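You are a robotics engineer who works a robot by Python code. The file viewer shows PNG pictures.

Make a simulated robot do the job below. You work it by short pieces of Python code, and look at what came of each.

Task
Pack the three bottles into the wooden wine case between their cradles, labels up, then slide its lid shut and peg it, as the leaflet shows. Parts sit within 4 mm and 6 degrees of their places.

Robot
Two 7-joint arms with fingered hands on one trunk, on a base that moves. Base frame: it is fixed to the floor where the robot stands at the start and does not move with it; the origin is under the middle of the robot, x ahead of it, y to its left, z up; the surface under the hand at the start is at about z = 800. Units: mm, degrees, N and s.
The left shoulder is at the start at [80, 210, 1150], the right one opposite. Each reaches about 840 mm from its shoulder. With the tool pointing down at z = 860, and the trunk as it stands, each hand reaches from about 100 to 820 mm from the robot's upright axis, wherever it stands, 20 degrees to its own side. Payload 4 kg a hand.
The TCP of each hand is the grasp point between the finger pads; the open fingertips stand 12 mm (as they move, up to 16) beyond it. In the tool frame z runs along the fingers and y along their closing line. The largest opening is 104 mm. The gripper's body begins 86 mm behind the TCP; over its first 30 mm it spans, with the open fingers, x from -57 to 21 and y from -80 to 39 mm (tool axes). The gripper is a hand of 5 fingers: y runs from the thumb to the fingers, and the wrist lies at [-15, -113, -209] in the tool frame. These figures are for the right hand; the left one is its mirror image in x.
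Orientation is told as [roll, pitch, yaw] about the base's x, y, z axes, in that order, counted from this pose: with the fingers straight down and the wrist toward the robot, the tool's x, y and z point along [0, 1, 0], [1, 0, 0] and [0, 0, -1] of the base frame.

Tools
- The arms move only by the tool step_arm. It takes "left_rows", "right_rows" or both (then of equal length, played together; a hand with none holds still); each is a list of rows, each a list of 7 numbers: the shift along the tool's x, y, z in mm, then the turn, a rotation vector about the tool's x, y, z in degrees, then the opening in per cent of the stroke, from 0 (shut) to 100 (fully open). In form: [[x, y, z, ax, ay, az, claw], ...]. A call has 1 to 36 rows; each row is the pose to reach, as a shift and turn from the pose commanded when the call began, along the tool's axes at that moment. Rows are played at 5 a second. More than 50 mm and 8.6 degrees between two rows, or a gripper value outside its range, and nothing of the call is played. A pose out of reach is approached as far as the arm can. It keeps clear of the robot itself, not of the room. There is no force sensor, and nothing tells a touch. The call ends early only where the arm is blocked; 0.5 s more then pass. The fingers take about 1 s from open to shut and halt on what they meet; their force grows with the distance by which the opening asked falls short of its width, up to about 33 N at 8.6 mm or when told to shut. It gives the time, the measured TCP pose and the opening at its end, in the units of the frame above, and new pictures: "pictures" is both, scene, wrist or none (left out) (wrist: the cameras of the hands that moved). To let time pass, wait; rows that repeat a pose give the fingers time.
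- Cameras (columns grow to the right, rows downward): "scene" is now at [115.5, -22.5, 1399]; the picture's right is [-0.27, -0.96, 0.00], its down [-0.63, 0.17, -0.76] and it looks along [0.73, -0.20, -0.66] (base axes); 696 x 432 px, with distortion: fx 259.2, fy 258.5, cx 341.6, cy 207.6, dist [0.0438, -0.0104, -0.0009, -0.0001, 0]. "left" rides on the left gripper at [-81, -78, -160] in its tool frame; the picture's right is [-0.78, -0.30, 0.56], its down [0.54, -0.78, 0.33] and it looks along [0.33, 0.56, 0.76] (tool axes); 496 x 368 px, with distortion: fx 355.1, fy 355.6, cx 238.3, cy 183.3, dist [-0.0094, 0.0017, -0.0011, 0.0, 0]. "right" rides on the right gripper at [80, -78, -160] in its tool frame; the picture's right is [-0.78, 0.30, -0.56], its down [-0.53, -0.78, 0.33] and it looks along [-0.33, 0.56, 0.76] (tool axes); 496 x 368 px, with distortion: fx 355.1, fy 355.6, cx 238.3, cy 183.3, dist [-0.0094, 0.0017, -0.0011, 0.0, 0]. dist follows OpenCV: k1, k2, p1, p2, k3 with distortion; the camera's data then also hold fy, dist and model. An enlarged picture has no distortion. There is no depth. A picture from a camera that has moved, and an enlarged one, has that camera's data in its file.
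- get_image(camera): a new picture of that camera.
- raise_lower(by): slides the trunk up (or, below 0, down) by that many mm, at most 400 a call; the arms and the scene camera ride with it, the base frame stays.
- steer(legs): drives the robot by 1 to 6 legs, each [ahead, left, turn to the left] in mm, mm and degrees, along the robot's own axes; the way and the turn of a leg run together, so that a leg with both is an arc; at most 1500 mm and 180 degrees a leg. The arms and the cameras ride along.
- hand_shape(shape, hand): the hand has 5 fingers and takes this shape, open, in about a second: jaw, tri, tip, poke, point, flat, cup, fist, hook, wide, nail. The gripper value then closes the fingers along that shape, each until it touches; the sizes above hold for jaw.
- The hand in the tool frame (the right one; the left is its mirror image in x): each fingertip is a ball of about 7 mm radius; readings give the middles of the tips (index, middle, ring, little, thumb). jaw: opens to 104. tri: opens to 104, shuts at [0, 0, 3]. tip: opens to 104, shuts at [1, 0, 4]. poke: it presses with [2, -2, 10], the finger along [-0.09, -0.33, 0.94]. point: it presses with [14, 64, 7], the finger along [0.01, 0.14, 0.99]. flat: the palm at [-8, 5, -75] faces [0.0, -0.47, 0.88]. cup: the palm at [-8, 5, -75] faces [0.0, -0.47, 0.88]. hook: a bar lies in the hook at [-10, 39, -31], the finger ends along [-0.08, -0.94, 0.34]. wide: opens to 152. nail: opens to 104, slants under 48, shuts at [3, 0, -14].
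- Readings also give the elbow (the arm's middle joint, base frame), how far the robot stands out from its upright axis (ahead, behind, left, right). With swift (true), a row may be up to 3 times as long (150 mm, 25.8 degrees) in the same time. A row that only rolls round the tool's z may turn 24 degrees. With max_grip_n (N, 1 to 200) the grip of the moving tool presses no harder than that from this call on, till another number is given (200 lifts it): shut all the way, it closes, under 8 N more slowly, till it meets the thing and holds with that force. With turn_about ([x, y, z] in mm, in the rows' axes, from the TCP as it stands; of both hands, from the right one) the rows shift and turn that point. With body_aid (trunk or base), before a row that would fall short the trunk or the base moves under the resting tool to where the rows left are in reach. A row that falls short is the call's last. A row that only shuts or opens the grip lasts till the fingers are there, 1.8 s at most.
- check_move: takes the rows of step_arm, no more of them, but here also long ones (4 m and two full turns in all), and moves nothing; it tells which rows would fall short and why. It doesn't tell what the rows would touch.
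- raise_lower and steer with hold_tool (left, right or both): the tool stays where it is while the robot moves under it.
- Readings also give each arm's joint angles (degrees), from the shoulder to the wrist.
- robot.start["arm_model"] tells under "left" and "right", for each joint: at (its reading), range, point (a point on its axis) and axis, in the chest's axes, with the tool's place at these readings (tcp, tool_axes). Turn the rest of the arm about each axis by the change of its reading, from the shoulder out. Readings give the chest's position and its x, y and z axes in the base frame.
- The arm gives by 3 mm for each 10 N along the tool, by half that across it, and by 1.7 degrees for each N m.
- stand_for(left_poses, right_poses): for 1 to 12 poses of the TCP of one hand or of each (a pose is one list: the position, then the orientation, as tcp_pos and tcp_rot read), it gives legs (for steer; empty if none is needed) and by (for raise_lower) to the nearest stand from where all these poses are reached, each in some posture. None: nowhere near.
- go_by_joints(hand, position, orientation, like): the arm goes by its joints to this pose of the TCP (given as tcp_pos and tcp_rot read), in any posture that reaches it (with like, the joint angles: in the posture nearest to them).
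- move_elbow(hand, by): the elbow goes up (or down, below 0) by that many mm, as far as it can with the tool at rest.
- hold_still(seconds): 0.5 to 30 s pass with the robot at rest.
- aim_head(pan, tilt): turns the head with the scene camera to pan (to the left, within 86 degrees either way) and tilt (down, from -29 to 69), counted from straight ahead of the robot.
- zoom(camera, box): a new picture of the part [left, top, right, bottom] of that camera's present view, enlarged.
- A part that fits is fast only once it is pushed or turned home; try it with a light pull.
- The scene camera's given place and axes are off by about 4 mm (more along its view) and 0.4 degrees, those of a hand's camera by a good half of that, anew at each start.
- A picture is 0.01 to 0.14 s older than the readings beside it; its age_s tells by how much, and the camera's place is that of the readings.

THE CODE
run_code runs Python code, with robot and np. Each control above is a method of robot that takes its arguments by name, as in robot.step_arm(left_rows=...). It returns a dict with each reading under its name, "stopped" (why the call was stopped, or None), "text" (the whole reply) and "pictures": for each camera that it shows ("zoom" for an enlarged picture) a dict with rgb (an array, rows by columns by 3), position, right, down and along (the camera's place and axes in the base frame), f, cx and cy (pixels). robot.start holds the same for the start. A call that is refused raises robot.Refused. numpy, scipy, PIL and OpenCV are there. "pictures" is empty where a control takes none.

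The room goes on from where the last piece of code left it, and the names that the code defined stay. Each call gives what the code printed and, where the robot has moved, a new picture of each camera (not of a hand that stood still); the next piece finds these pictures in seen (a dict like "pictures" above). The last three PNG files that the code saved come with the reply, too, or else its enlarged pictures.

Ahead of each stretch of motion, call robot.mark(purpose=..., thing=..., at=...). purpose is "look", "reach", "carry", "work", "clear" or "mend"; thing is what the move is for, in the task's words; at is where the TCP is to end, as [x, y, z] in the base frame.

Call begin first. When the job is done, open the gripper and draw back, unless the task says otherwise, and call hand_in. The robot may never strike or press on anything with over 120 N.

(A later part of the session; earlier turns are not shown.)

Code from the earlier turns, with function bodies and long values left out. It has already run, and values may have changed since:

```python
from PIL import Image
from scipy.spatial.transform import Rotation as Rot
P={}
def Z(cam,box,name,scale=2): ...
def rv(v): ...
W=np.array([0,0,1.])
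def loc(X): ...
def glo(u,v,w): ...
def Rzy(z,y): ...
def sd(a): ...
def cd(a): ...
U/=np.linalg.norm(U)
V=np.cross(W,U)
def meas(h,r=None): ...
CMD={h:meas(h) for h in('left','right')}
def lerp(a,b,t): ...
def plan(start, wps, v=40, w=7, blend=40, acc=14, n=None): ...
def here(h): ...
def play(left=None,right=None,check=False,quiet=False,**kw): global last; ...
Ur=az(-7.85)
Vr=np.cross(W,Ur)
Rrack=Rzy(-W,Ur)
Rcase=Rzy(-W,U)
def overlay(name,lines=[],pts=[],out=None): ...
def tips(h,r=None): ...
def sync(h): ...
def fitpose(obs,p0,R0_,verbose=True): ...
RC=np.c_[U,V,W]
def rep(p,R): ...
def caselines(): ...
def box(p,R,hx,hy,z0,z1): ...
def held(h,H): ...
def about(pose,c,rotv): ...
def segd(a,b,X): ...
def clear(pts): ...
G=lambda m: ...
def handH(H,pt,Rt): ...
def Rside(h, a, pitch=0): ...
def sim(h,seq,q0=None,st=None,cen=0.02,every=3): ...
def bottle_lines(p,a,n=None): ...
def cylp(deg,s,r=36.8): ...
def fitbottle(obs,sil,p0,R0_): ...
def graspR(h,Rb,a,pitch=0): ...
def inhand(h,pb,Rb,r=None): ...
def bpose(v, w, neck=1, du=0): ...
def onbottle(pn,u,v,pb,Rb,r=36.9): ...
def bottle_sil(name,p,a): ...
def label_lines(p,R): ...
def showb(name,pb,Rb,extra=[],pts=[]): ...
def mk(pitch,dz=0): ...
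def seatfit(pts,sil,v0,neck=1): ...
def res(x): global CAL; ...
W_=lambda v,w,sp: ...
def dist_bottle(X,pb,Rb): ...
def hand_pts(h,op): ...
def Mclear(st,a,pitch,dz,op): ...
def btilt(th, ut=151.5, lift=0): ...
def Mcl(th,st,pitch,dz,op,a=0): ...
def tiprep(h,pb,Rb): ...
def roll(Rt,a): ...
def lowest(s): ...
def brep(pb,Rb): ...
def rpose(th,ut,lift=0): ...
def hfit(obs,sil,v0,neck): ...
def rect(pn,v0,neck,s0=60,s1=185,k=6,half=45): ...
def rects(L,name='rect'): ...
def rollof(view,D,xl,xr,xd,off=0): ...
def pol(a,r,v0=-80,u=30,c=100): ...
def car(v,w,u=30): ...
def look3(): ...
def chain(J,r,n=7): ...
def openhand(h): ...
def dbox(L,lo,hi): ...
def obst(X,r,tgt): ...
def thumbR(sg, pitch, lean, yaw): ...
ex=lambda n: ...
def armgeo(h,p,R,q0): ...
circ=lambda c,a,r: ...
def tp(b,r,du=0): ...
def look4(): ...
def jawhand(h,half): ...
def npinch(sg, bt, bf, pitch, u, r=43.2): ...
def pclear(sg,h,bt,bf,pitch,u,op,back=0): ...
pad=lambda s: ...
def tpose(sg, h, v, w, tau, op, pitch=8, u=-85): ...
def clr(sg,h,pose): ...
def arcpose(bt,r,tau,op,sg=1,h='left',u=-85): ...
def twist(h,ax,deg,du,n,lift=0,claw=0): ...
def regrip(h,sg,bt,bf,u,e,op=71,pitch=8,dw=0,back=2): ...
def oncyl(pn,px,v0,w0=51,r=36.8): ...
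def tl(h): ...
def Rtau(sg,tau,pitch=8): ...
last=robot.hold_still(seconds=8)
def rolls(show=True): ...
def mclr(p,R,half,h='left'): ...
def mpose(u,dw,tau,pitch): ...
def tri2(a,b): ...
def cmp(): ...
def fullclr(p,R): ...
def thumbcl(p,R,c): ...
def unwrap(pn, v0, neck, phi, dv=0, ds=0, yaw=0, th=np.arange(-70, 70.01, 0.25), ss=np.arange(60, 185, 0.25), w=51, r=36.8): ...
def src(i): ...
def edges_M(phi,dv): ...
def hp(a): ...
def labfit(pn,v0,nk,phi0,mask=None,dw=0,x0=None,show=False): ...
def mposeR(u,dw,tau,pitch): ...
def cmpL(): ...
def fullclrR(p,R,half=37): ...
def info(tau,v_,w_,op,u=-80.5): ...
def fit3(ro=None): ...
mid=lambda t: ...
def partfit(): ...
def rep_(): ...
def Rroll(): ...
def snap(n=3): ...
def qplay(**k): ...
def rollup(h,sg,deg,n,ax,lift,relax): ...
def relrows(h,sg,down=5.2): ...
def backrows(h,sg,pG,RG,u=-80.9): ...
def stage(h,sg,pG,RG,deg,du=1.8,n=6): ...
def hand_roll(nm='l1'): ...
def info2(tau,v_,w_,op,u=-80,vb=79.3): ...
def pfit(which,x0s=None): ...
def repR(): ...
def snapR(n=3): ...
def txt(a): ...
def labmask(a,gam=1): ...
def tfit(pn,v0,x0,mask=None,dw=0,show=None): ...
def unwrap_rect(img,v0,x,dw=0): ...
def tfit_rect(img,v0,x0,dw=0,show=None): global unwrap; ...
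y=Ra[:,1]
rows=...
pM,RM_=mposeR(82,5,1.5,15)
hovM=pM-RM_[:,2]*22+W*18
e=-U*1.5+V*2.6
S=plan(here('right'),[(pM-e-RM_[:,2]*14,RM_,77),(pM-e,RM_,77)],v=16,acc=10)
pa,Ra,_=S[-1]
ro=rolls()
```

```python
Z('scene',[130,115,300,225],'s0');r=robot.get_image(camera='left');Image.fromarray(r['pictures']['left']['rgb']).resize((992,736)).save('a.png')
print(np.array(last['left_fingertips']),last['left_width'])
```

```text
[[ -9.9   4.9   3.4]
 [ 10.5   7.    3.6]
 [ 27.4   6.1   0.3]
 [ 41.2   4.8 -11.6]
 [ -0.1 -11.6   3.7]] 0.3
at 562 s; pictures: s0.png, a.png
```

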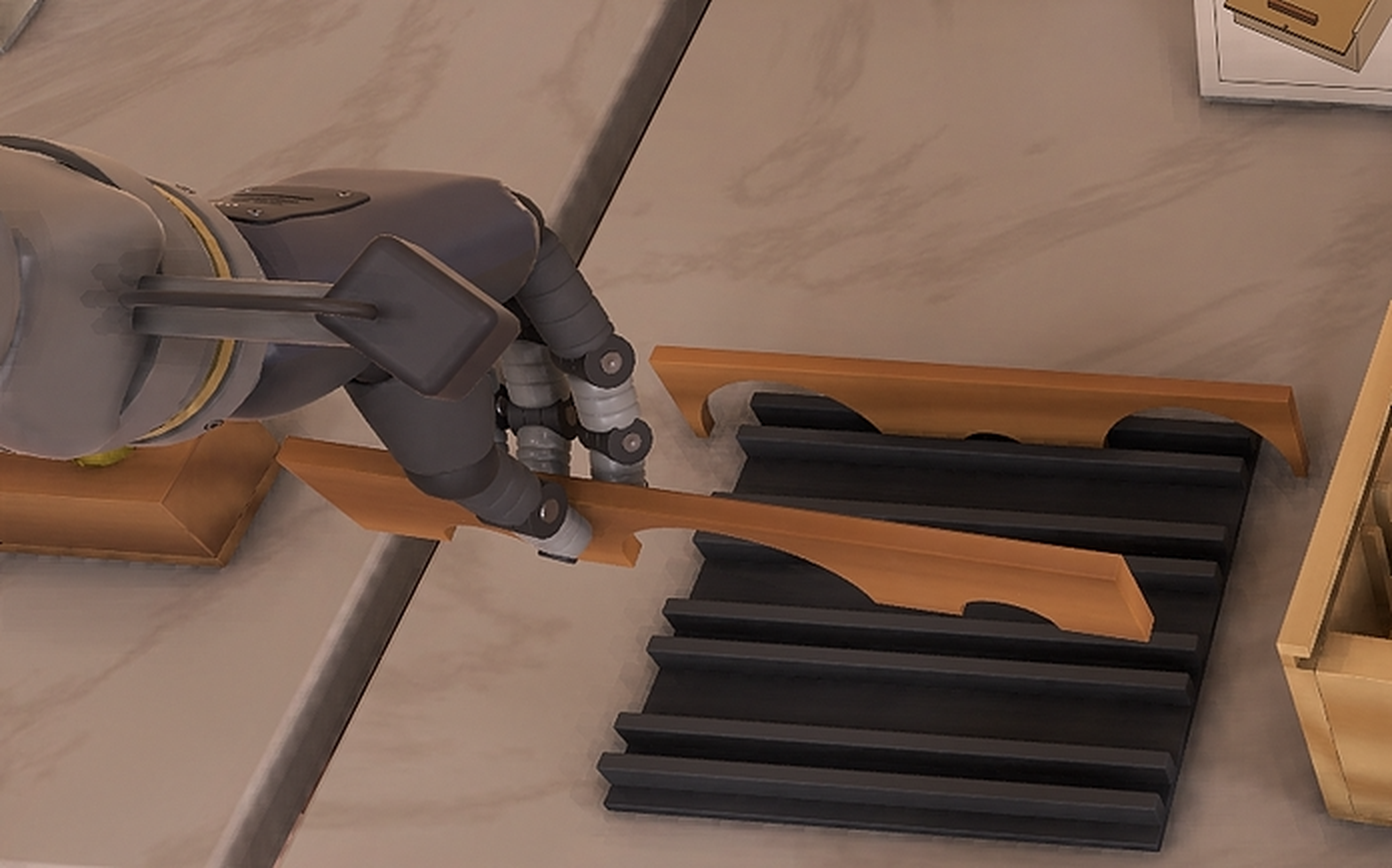

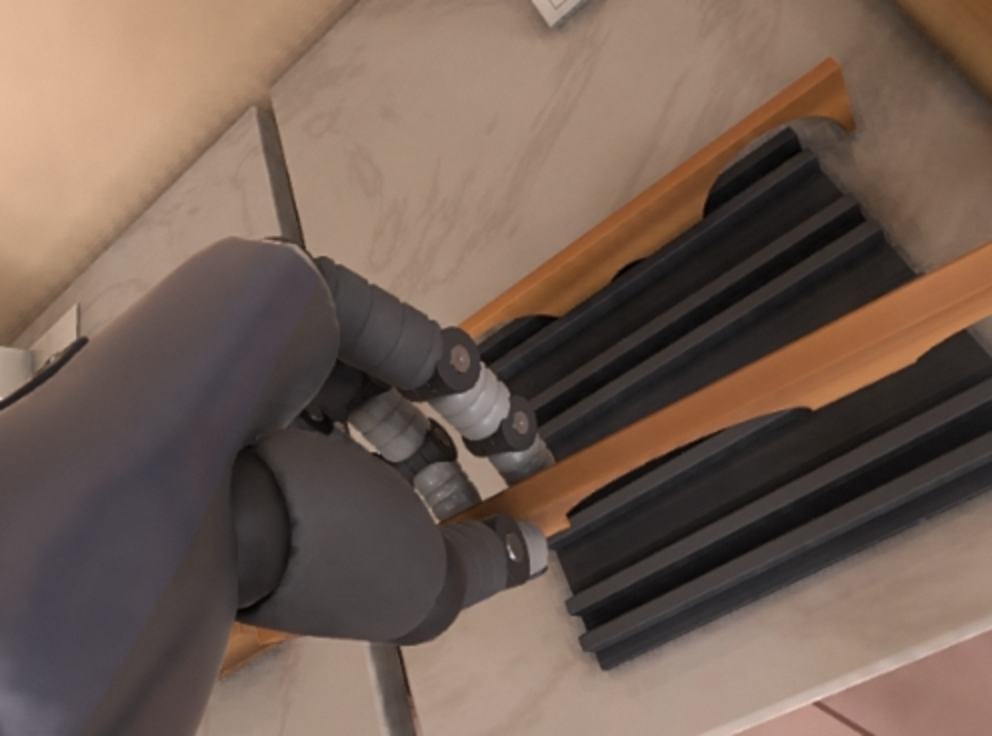

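```python
r=robot.zoom(camera='left',box=[200,90,496,310]);P['l7']=r['pictures']['zoom'];Z('left',[200,90,496,310],'l7')
obs=[((4,122.2,0),'s0',289,436),((-4,122.2,0),'s0',277,458),((-4,122.2,-45),'s0',358,528),((4,-122.2,0),'s0',1122,555),((-4,-122.2,0),'s0',1116,579),((-4,-122.2,-45),'s0',1149,641),((4,-122.2,-45),'s0',1154,618),((-4,95.5,-45),'s0',450,541),((-4,37.5,-45),'s0',634,567),((-4,-37.5,-45),'s0',877,604),((-4,-64.5,-45),'s0',963,616),((-4,-95.5,-45),'s0',1061,632)]
pl,Rl=meas('left')
pc,Rc_=fitpose(obs,pl+W*11-Vr*43,np.c_[Ur,Vr,W]);print(Rl.T@(pc-pl),np.degrees(Rot.from_matrix(np.c_[Ur,Vr,W].T@Rc_).as_rotvec()))
print([(Rc_.T@(t-pc)).round(1) for t in tips('left')])
overlay('l7',box(pc,Rc_,4,122.2,0,-45),tips('left'))
```

```text
res [-1, -2, 0, 1, 6, 1, 1, 0, 1, 1, -1, 1, 0, 1, -1, 0, 1, 1, -2, -1, -1, -1, 1, -2]
[-45.15  -5.68  -5.  ] [  3.92 -10.34  -2.73]
[array([  7.1,  34.9, -12.4]), array([  8.1,  55.3, -14.3]), array([  6.9,  72.4, -12. ]), array([ 7.1, 86.9, -0.9]), array([ -9.7,  44. , -10.4])]
at 562 s; pictures: l7.png
```

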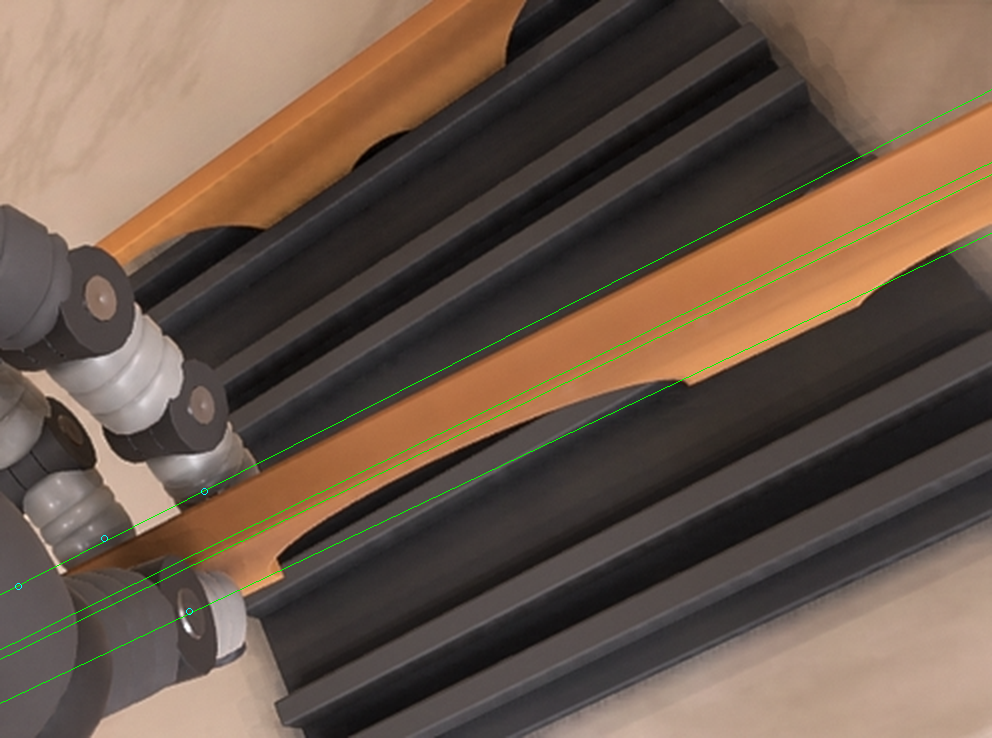

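```python
pa,Ra=CMD['right'];rows=[(pa+W*2.8,Ra,0),(pa+W*5.3,Ra,0)]
for t in(.2,.55,.87,1):
    p,R=about((pa,Ra),glo(0,-1.5,52.5),U*9.8*t);rows.append((p+W*6.8,R,0))
qplay(right=rows);print((meas('right')[0]-CMD['right'][0])@RC)
ro=rolls();fit3(ro);print(np.array(last['left_fingertips']))
```

```text
[-1.21  0.87 -4.05]
t 563.7 L,M,R (roll,y,area) [(-5.0, 326.1, 9132), (-3.7, 339.4, 9557), (-8.9, 339.4, 9133)]
   fit [([-1.92, -1.24, 0.15, 0.75], 0.066), ([-0.61, -1.15, -2.48, 0.4], 0.17), ([-6.21, -0.91, -2.11, 0.78], 0.064)]
[[ -2.    6.8   2.6]
 [ 11.2   5.9   2.2]
 [ 26.2   3.5  -1.8]
 [ 41.4   4.1 -12.3]
 [ -0.3  -9.7   3.6]]
at 564 s; pictures: scene, right, rect1.png
```

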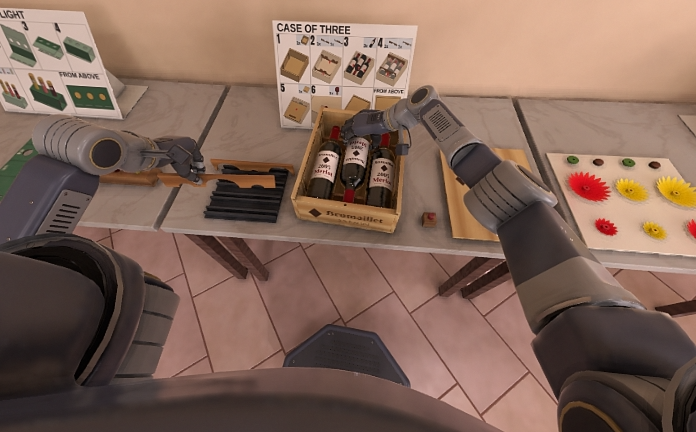

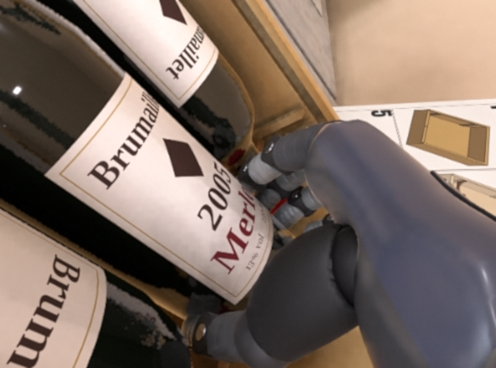

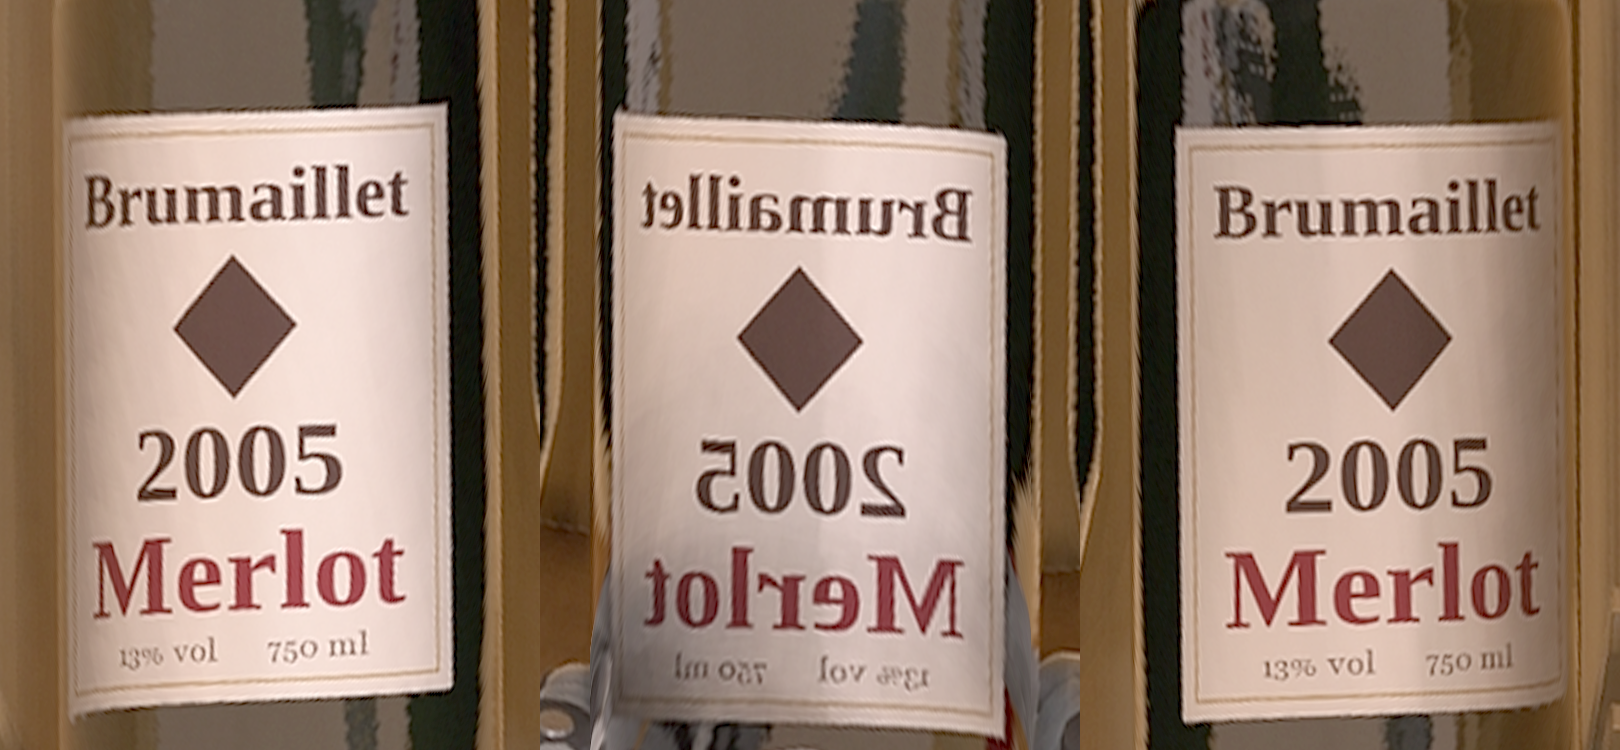

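```python
for dw in (1,2,3): print(dw,labfit('s3',0,-1,-.6,x0=[-.6,-1,-1,.4],dw=dw))
Z('right',[0,40,300,330],'r1');print(labfit('r1',0,-1,-.6,x0=[-.6,-1,-1,.4],dw=2))
```

```text
1 (array([-0.56, -1.28, -1.48,  0.4 ]), 0.158)
2 (array([-0.5 , -1.41, -0.49,  0.41]), 0.146)
3 (array([-0.46, -1.53,  0.5 ,  0.41]), 0.135)
(array([-1.1 , -1.65, -0.82,  1.45]), 0.214)
at 564 s; pictures: r1.png
```

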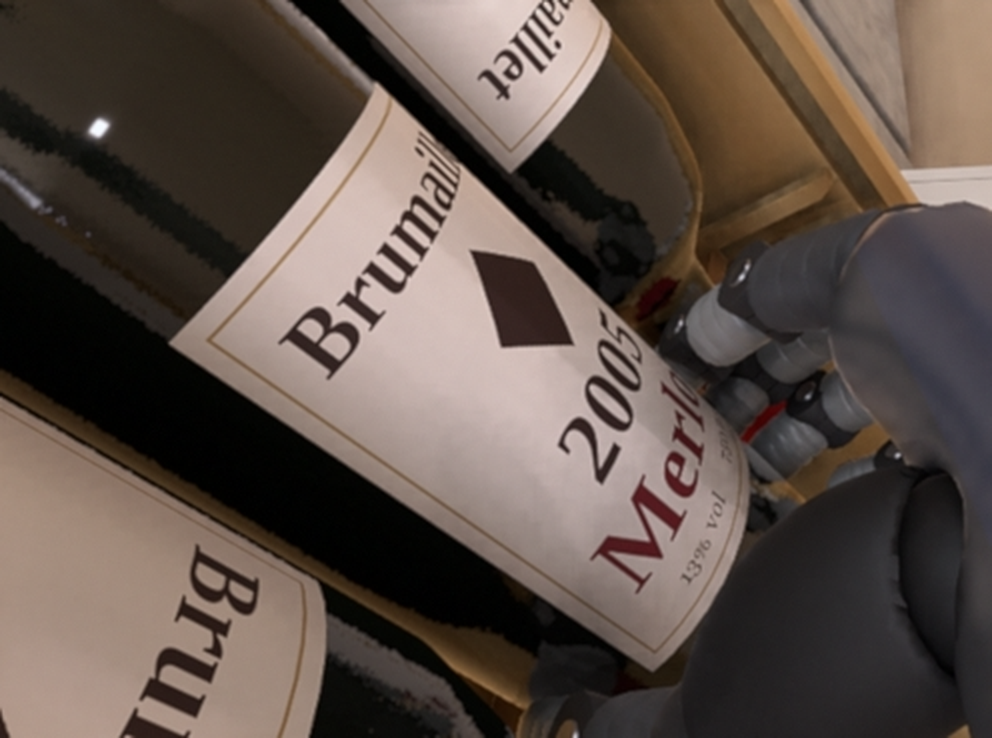

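```python
pa,Ra=CMD['right']
qplay(right=[(pa-W*2.8,Ra,0),(pa-W*5.2,Ra,0),(pa-W*6.4,Ra,0),(pa-W*6.4,Ra,77)]);print((meas('right')[0]-CMD['right'][0])@RC)
ro=rolls();fit3(ro);print(np.array(last['left_fingertips']))
print(np.array(last['right_fingertips'])[:,1],mclr(*meas('right'),47,h='right'))
```

```text
[-1.84  0.52 -0.35]
t 565.6 L,M,R (roll,y,area) [(-4.6, 327.7, 9123), (0.3, 329.2, 9275), (-9.1, 340.4, 9119)]
   fit [([-1.91, -0.96, -0.1, 0.73], 0.065), ([1.78, -0.06, -0.33, 0.77], 0.055), ([-6.83, -0.67, -2.27, 0.77], 0.066)]
[[ -4.7   7.4   4.2]
 [ 10.8   7.3   3.5]
 [ 27.5   5.8  -1.7]
 [ 41.7   5.3 -12.7]
 [ -0.3  -9.7   3.6]]
[ 47.2  47.9  48.6  47.1 -48.6] {'R': 0.8, 'L': 7.1, 'M': [5.2, 0.1, 1.9, 4.6, 11.8], 'crad': [11.2, 19.1, 9.3, 15.9], 'walls': 29.3}
at 566 s; pictures: scene, right, rect1.png
```

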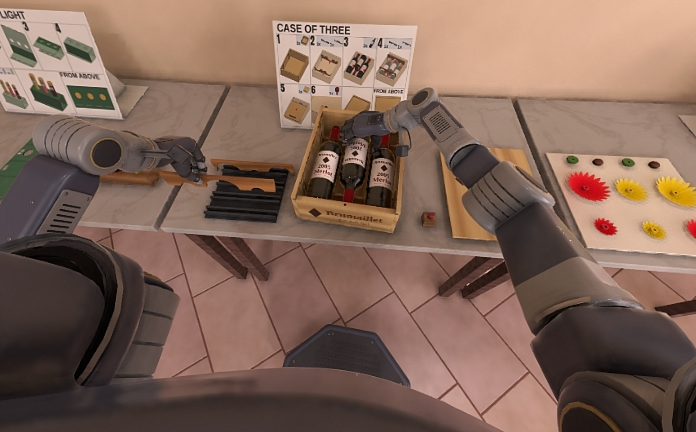

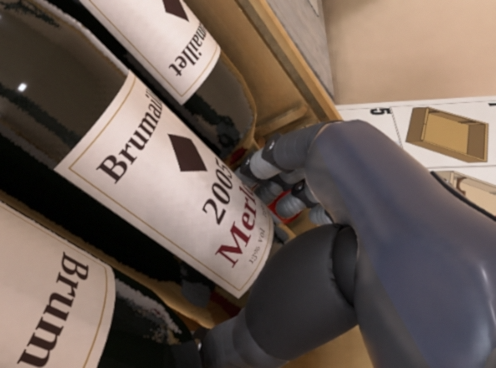

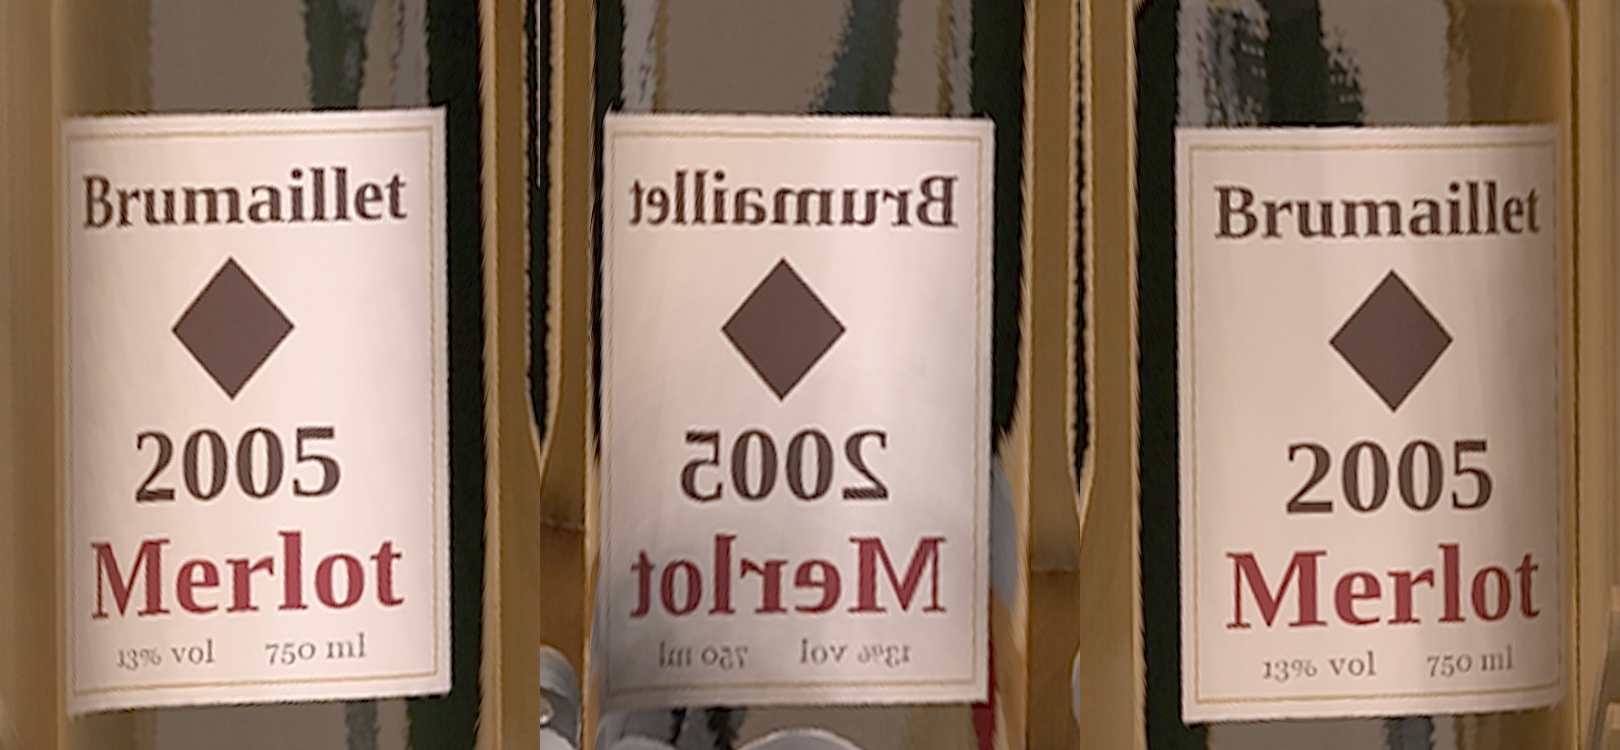

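```python
pa,Ra=CMD['right']
qplay(right=[(pa-V*1.2,Ra,73.5),(pa-V*2.2,Ra,72),(pa-V*2.2,Ra,72),(pa-V*.5,Ra,75.5)]);print((meas('right')[0]-CMD['right'][0])@RC)
ro=rolls();fit3(ro);print(np.array(last['left_fingertips']))
print(np.array(last['right_fingertips'])[:,1],mclr(*meas('right'),46.3,h='right'))
```

```text
[-1.53  0.99 -0.45]
t 566.9 L,M,R (roll,y,area) [(-4.9, 327.3, 9130), (-0.9, 329.6, 9274), (-9.8, 340.2, 9111)]
   fit [([-2.14, -0.97, -0.05, 0.73], 0.066), ([0.99, -0.37, -0.4, 0.7], 0.052), ([-7.42, -0.71, -2.25, 0.78], 0.068)]
[[ -4.7   7.4   4.2]
 [ 10.8   7.3   3.5]
 [ 28.5   6.9  -1.3]
 [ 41.7   5.3 -12.7]
 [ -0.3  -9.7   3.6]]
[ 47.2  46.7  46.4  44.7 -48. ] {'R': 1.3, 'L': 7.7, 'M': [4.6, -0.4, 1.2, 3.9, 11.1], 'crad': [10.8, 18.7, 9.0, 15.6], 'walls': 29.0}
at 567 s; pictures: scene, right, rect1.png
```

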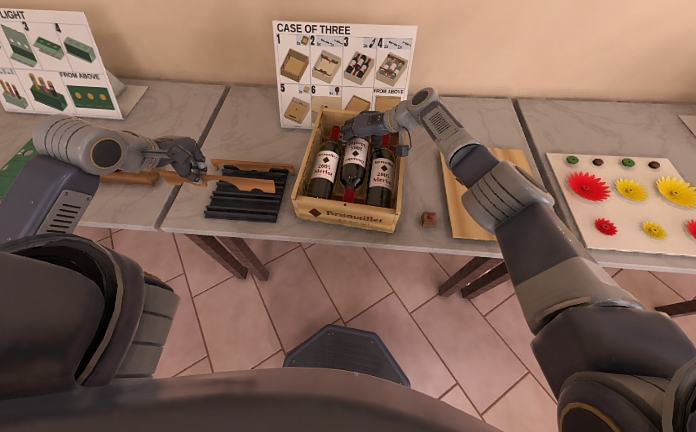

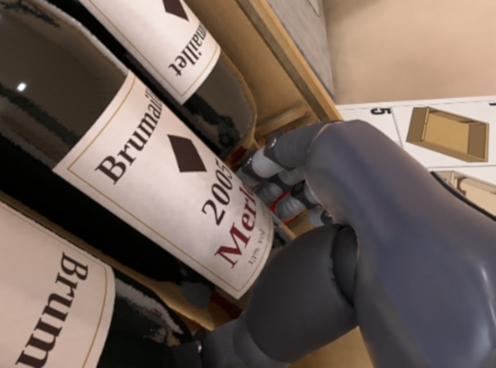

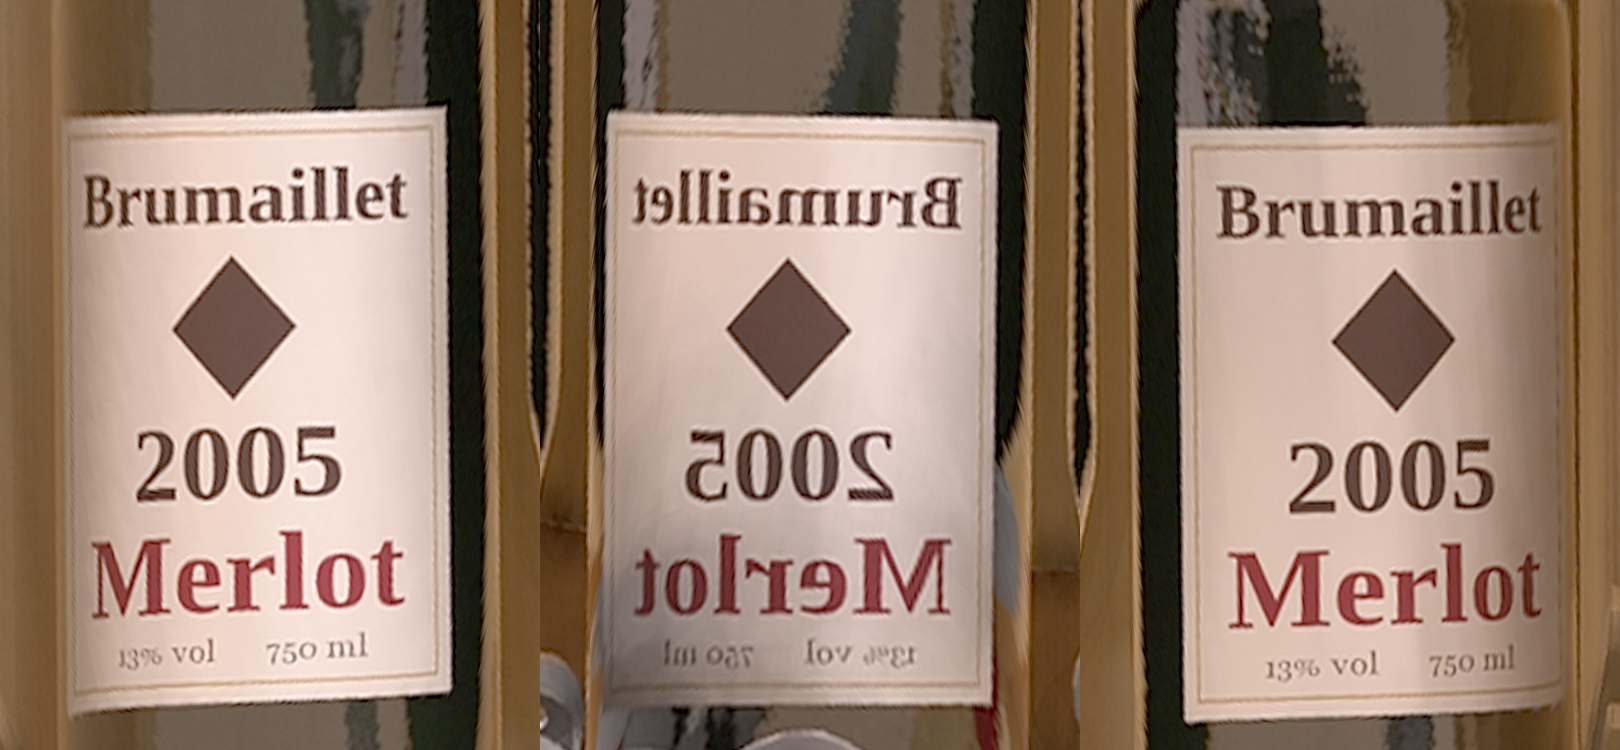

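```python
aL_=-8.0;Ul=np.array([cd(aL_),sd(aL_),0]);Vl=np.cross(W,Ul);Rlid=Rzy(-W,Ul)
cleat0=np.array([483.9,-418.9,822])+Ul*40-Vl*128
pa,Ra=CMD['right']
wr=[(pa-Ra[:,2]*20+W*3+V*1.5,Ra,77,16),(pa-Ra[:,2]*42+W*28,Ra,77,30),(glo(40,-90,175),lerp((0*U,Ra,0),(0*U,Rlid,0),.3)[1],70),(glo(-70,-330,170),lerp((0*U,Ra,0),(0*U,Rlid,0),.85)[1],45),(cleat0+W*85,Rlid,36)]
sr=plan(here('right'),wr,v=46,w=8,blend=40,acc=16)
tg=glo(106,43,166)
sl=[here('left')]*3+plan(here('left'),[(glo(-20,215,192),lerp((0*U,Rrack,0),(0*U,Rcase,0),.6)[1],0),(tg,Rcase,0)],v=42,w=7,blend=60,acc=11)
print(len(sl),len(sr))
for i in range(max(len(sl),len(sr))):
    a=sl[min(i,len(sl)-1)];b=sr[min(i,len(sr)-1)]
    XA,ra,_=jawhand('left',10);XA=np.vstack([XA,[[x,0,z] for x in np.linspace(-165,79,12) for z in(-10,34)]]);ra=np.r_[ra,[6]*24];XB,rb,_=jawhand('right',b[2]*.52+7);XA=XA@a[1].T+a[0];XB=XB@b[1].T+b[0]
    d=(np.linalg.norm(XA[:,None]-XB[None],axis=2)-ra[:,None]-rb[None]).min()
    print(i,loc(a[0]).round(),loc(b[0]).round(),round(d),round(min(obst(XA,ra,None).values())),round(min(obst(XB,rb,None).values()),1))
play(left=sl,right=sr,check=True)
```

```text
17 16
0 [-187.  333.  165.] [80. -6. 69.] 259 36 3.2
1 [-187.  333.  165.] [76. -8. 90.] 258 36 7.2
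2 [-187.  333.  165.] [ 72. -13. 119.] 257 36 23.4
3 [-181.  329.  166.] [ 63. -34. 141.] 258 32 35.9
4 [-166.  319.  168.] [ 53. -58. 155.] 253 26 33.5
5 [-144.  303.  172.] [ 43. -83. 169.] 242 22 40.5
6 [-114.  282.  177.] [  28. -116.  174.] 228 27 49.9
7 [-82. 259. 182.] [  10. -156.  174.] 222 32 58.4
8 [-50. 235. 187.] [  -8. -196.  173.] 226 37 64.4
9 [-20. 209. 188.] [ -27. -236.  172.] 237 38 91.7
10 [  6. 179. 186.] [ -45. -276.  171.] 252 36 128.5
11 [ 30. 147. 182.] [ -64. -316.  168.] 270 32 148.1
12 [ 53. 115. 177.] [ -82. -352.  151.] 289 27 132.1
13 [ 75.  86. 172.] [ -99. -381.  128.] 306 22 109.0
14 [ 91.  63. 169.] [-109. -399.  113.] 315 19 93.5
15 [101.  49. 167.] [-113. -407.  106.] 317 17 87.2
16 [106.  43. 166.] [-113. -407.  106.] 314 16 87.2
17 rows; every row is in reach
left fingertips at the last pose, as now bent (base frame): [[826.0, -169.0, 961.0], [830.0, -154.0, 962.0], [834.0, -137.0, 966.0], [835.0, -123.0, 977.0], [811.0, -160.0, 961.0]]
right fingertips at the last pose, as now bent (base frame): [[552.0, -551.0, 902.0], [549.0, -567.0, 902.0], [546.0, -584.0, 906.0], [543.0, -598.0, 919.0], [457.0, -543.0, 904.0]]
at 567 s; pictures: scene
```

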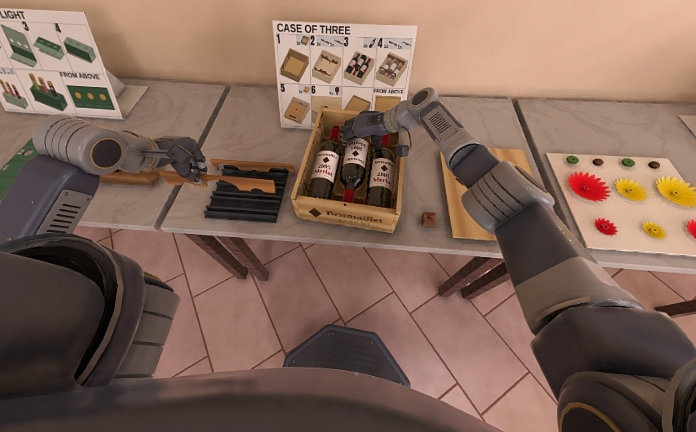

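```python
tg=glo(106,43,159)
sl=[here('left')]*2+plan(here('left'),[(glo(-20,215,190),lerp((0*U,Rrack,0),(0*U,Rcase,0),.6)[1],0),(tg,Rcase,0)],v=42,w=7,blend=60,acc=11)
robot.mark(purpose='carry',thing='upper cradle for the far end',at=list(map(float,glo(105,43,87))))
qplay(left=sl,right=sr);print(last['time'],(meas('left')[0]-CMD['left'][0])@RC,np.array(last['left_fingertips']))
Z('scene',[295,75,425,165],'s7');Z('left',[120,20,496,368],'l7')
```

```text
571.2 [-0.24 -3.38  0.1 ] [[ -4.7   7.4   4.2]
 [ 11.8   8.    3.4]
 [ 28.5   6.9  -1.3]
 [ 43.2   4.9 -13.4]
 [  0.9 -10.1   4. ]]
at 571 s; pictures: scene, right, left, s7.png, l7.png
```

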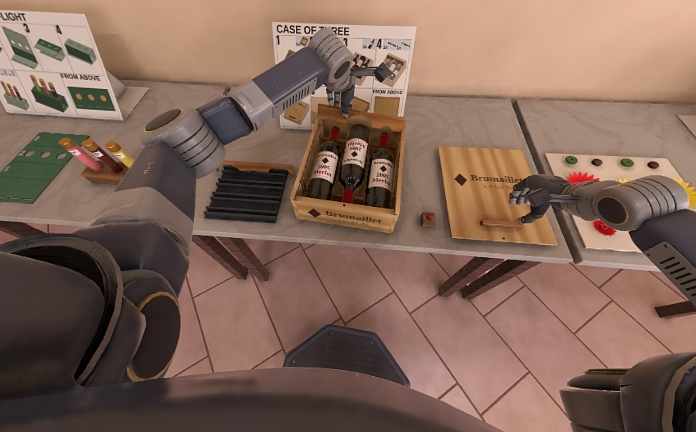

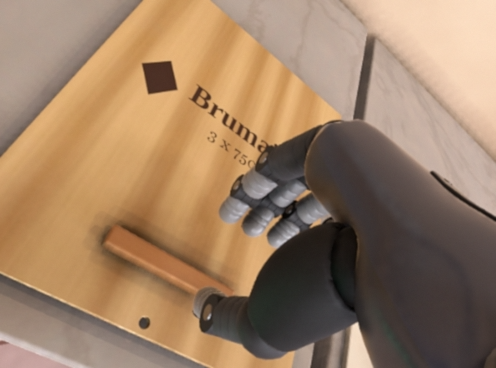

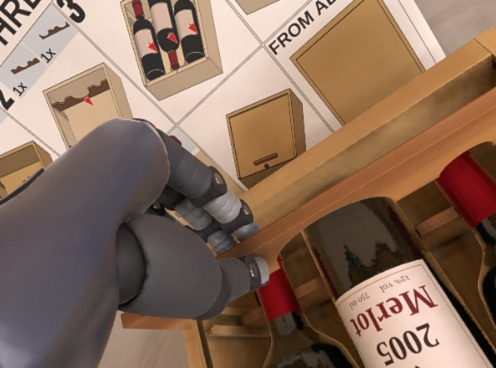

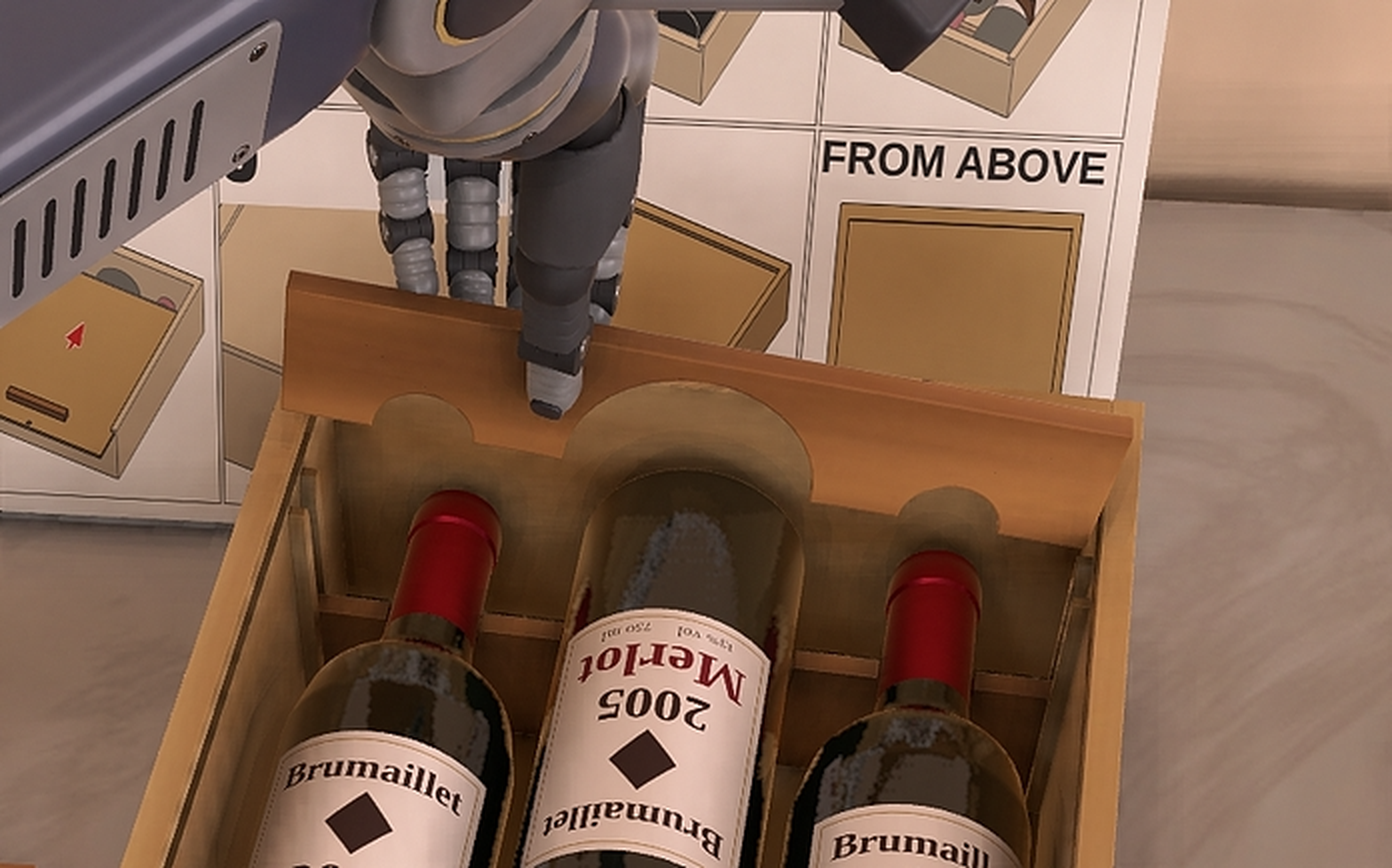

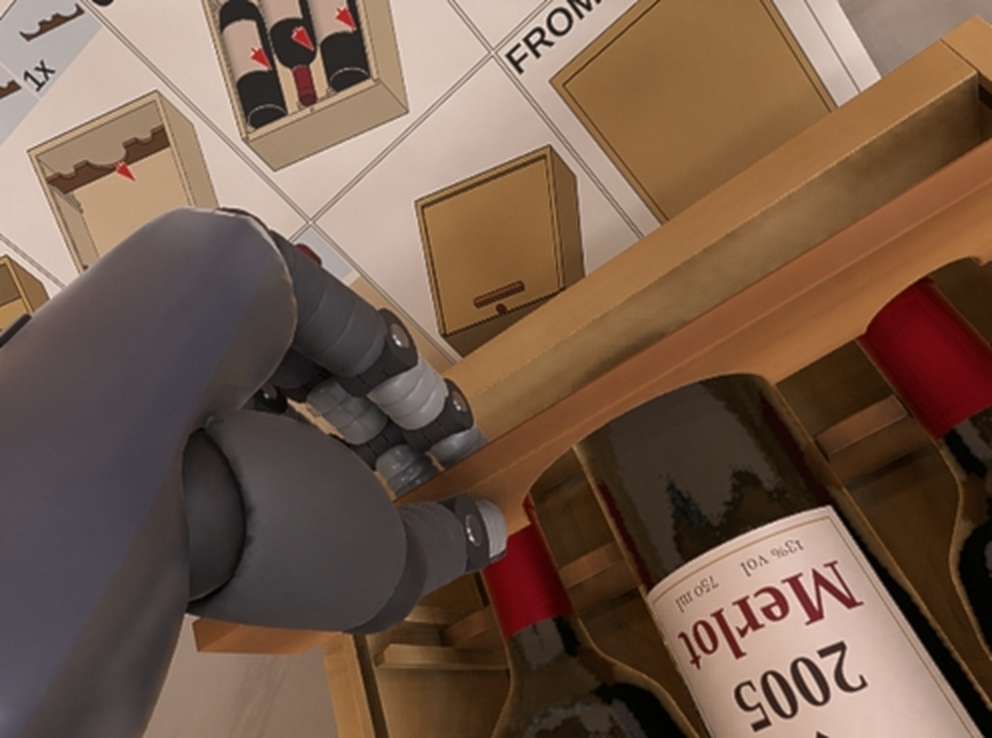

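```python
obs=[((4,122.2,0),'s7',290,271),((-4,122.2,0),'s7',287,288),((-4,122.2,-45),'s7',282,409),((-4,95.5,-45),'s7',372,425),((-4,64.5,-45),'s7',474,442),((-4,37.5,-45),'s7',563,457),((-4,-37.5,-45),'s7',813,502),((-4,-64.5,-45),'s7',898,517),((-4,-95.5,-45),'s7',1000,534),((-4,-122.2,-45),'s7',1083,548),((-4,-122.2,0),'s7',1131,437),((4,-122.2,0),'s7',1132,418),
((-4,37.5,-45),'l7',531,523),((-4,-37.5,-45),'l7',776,383),((-4,-64.5,-45),'l7',862,335),((-4,122.2,-45),'l7',197,651)]
pc,Rc_=fitpose(obs,glo(104,0,165),RC);rep(pc,Rc_)
for a in(122.2,-122.2): print(loc(pc+Rc_@[0,a,-45]))
ro=rolls();fit3(ro)
overlay('l7',caselines()+box(pc,Rc_,4,122.2,0,-45));overlay('s7',caselines()+box(pc,Rc_,4,122.2,0,-45))
```

```text
res [0, -3, -1, 0, -1, 0, -2, 0, -1, 1, -1, 1, -4, -1, -1, 0, -2, 0, 2, 1, 3, 1, 3, 0, 1, -3, -5, 0, 4, -6, 104, 1]
loc [104.12  -4.32 164.13] rot(u,v,w) [7.6, -3.79, 3.47]
[ 98.99 122.62 135.52]
[ 114.81 -119.19  103.72]
t 571.2 L,M,R (roll,y,area) [(-4.6, 327.4, 9128), (0.5, 329.5, 9254), (-9.5, 340.2, 9105)]
   fit [([-2.11, -0.85, -0.06, 0.73], 0.066), ([1.71, 0.09, -0.39, 0.77], 0.051), ([-7.44, -0.54, -2.22, 0.78], 0.066)]
at 571 s; pictures: rect1.png, l7.png, s7.png
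```

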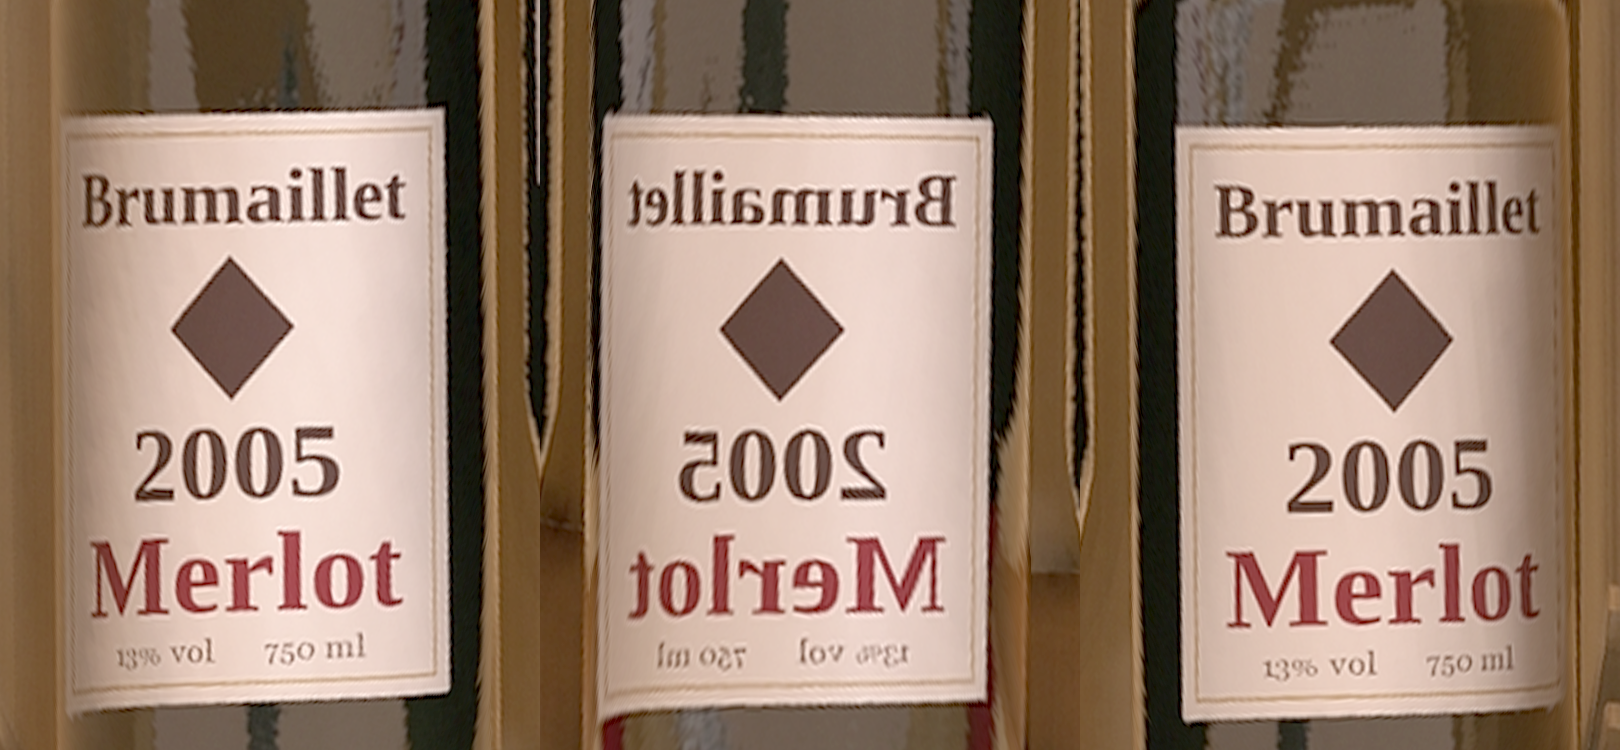

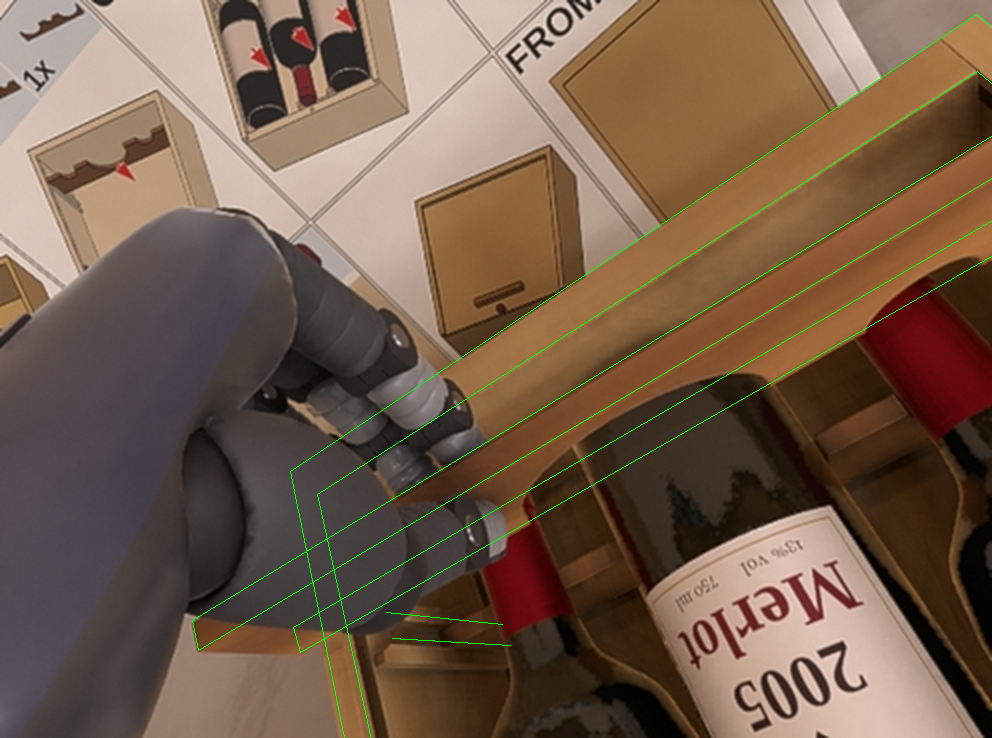

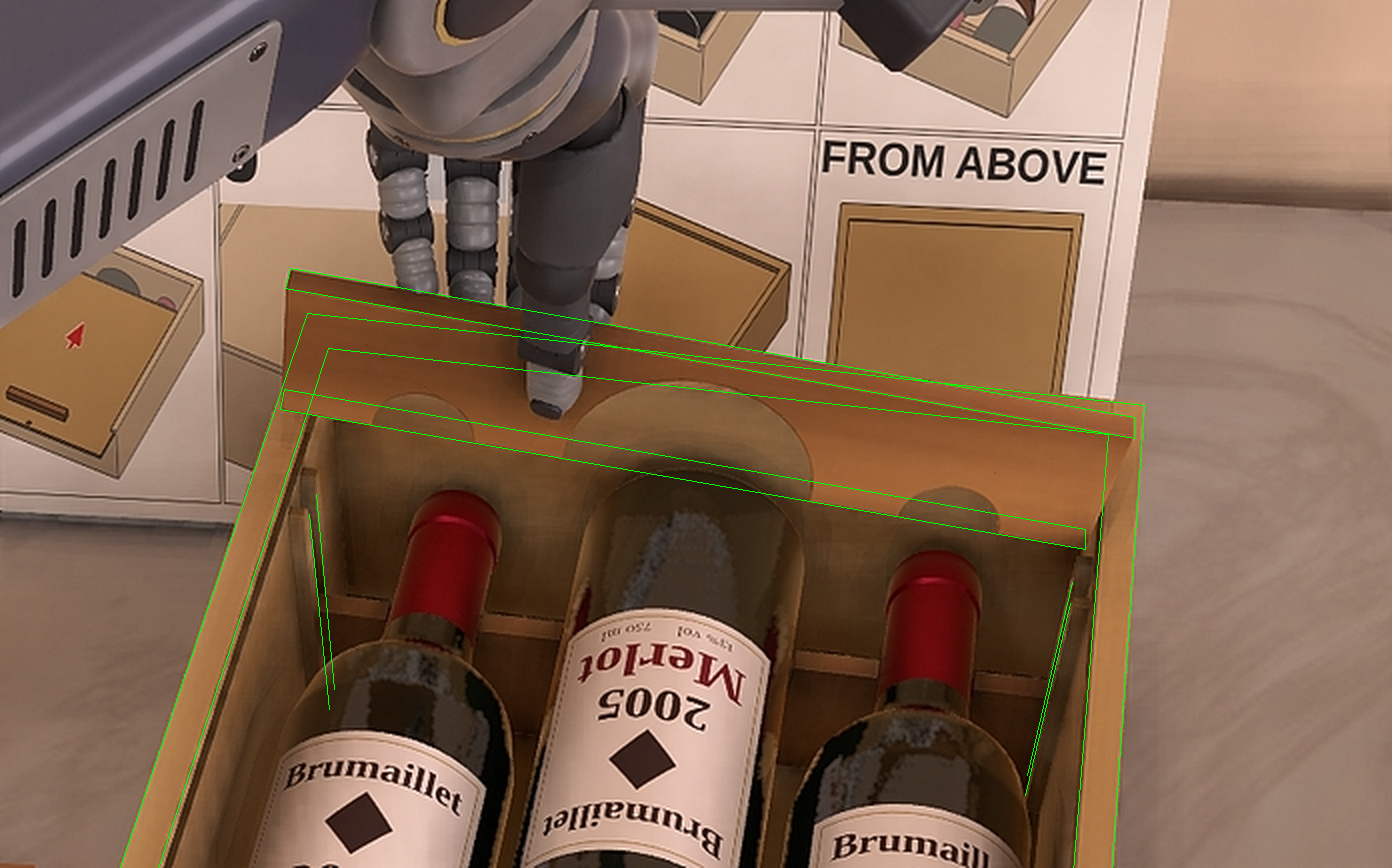

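```python
pc,Rc_=fitpose(obs[:-1]+[((-4,122.2,0),'l7',197,651),((4,122.2,0),'l7',193,622)],glo(104,0,165),RC);rep(pc,Rc_)
pm,Rm=meas('left');Hc=(Rm.T@(pc-pm),Rm.T@Rc_)
Rt=rv(2.0*U)@RC;pt=glo(103.7,-121.3,105)-Rt@[0,-122.2,-45]
sync('left');p,R=handH(Hc,pt,Rt);print(loc(p))
seq=plan(here('left'),[(p,R,0)],v=8,w=2.5,acc=6);print(len(seq))
qplay(left=seq);pc,Rc_=held('left',Hc);rep(pc,Rc_);print(last['time'],np.array(last['left_fingertips']))
for a in(122.2,-122.2): print(loc(pc+Rc_@[0,a,-45]))
Z('scene',[310,95,350,145],'s7l');Z('scene',[375,105,415,155],'s7r');Z('left',[150,90,496,368],'l7')
for n in('s7l','s7r','l7'): overlay(n,caselines()+box(pc,Rc_,4,122.2,0,-45))
```

```text
res [0, -3, -1, 0, -1, 1, -2, 0, -1, 1, -1, 1, -4, -1, 0, 0, -2, 0, 2, 1, 4, 1, 3, 0, 2, -3, -5, 0, 3, -6, 1, 0, -1, 0]
loc [104.14  -4.49 164.16] rot(u,v,w) [7.76, -3.55, 3.71]
[107.64  42.45 144.6 ]
4
loc [105.8    0.72 154.35] rot(u,v,w) [1.94, -0.34, 0.13]
572.3 [[ -4.7   7.4   4.2]
 [ 11.8   8.    3.4]
 [ 28.3   7.6   0.3]
 [ 44.1   4.8 -13.3]
 [  0.9 -10.1   4. ]]
[105.78 124.37 113.52]
[ 106.35 -119.89  105.24]
at 572 s; pictures: scene, left, s7l.png, s7r.png, l7.png
```

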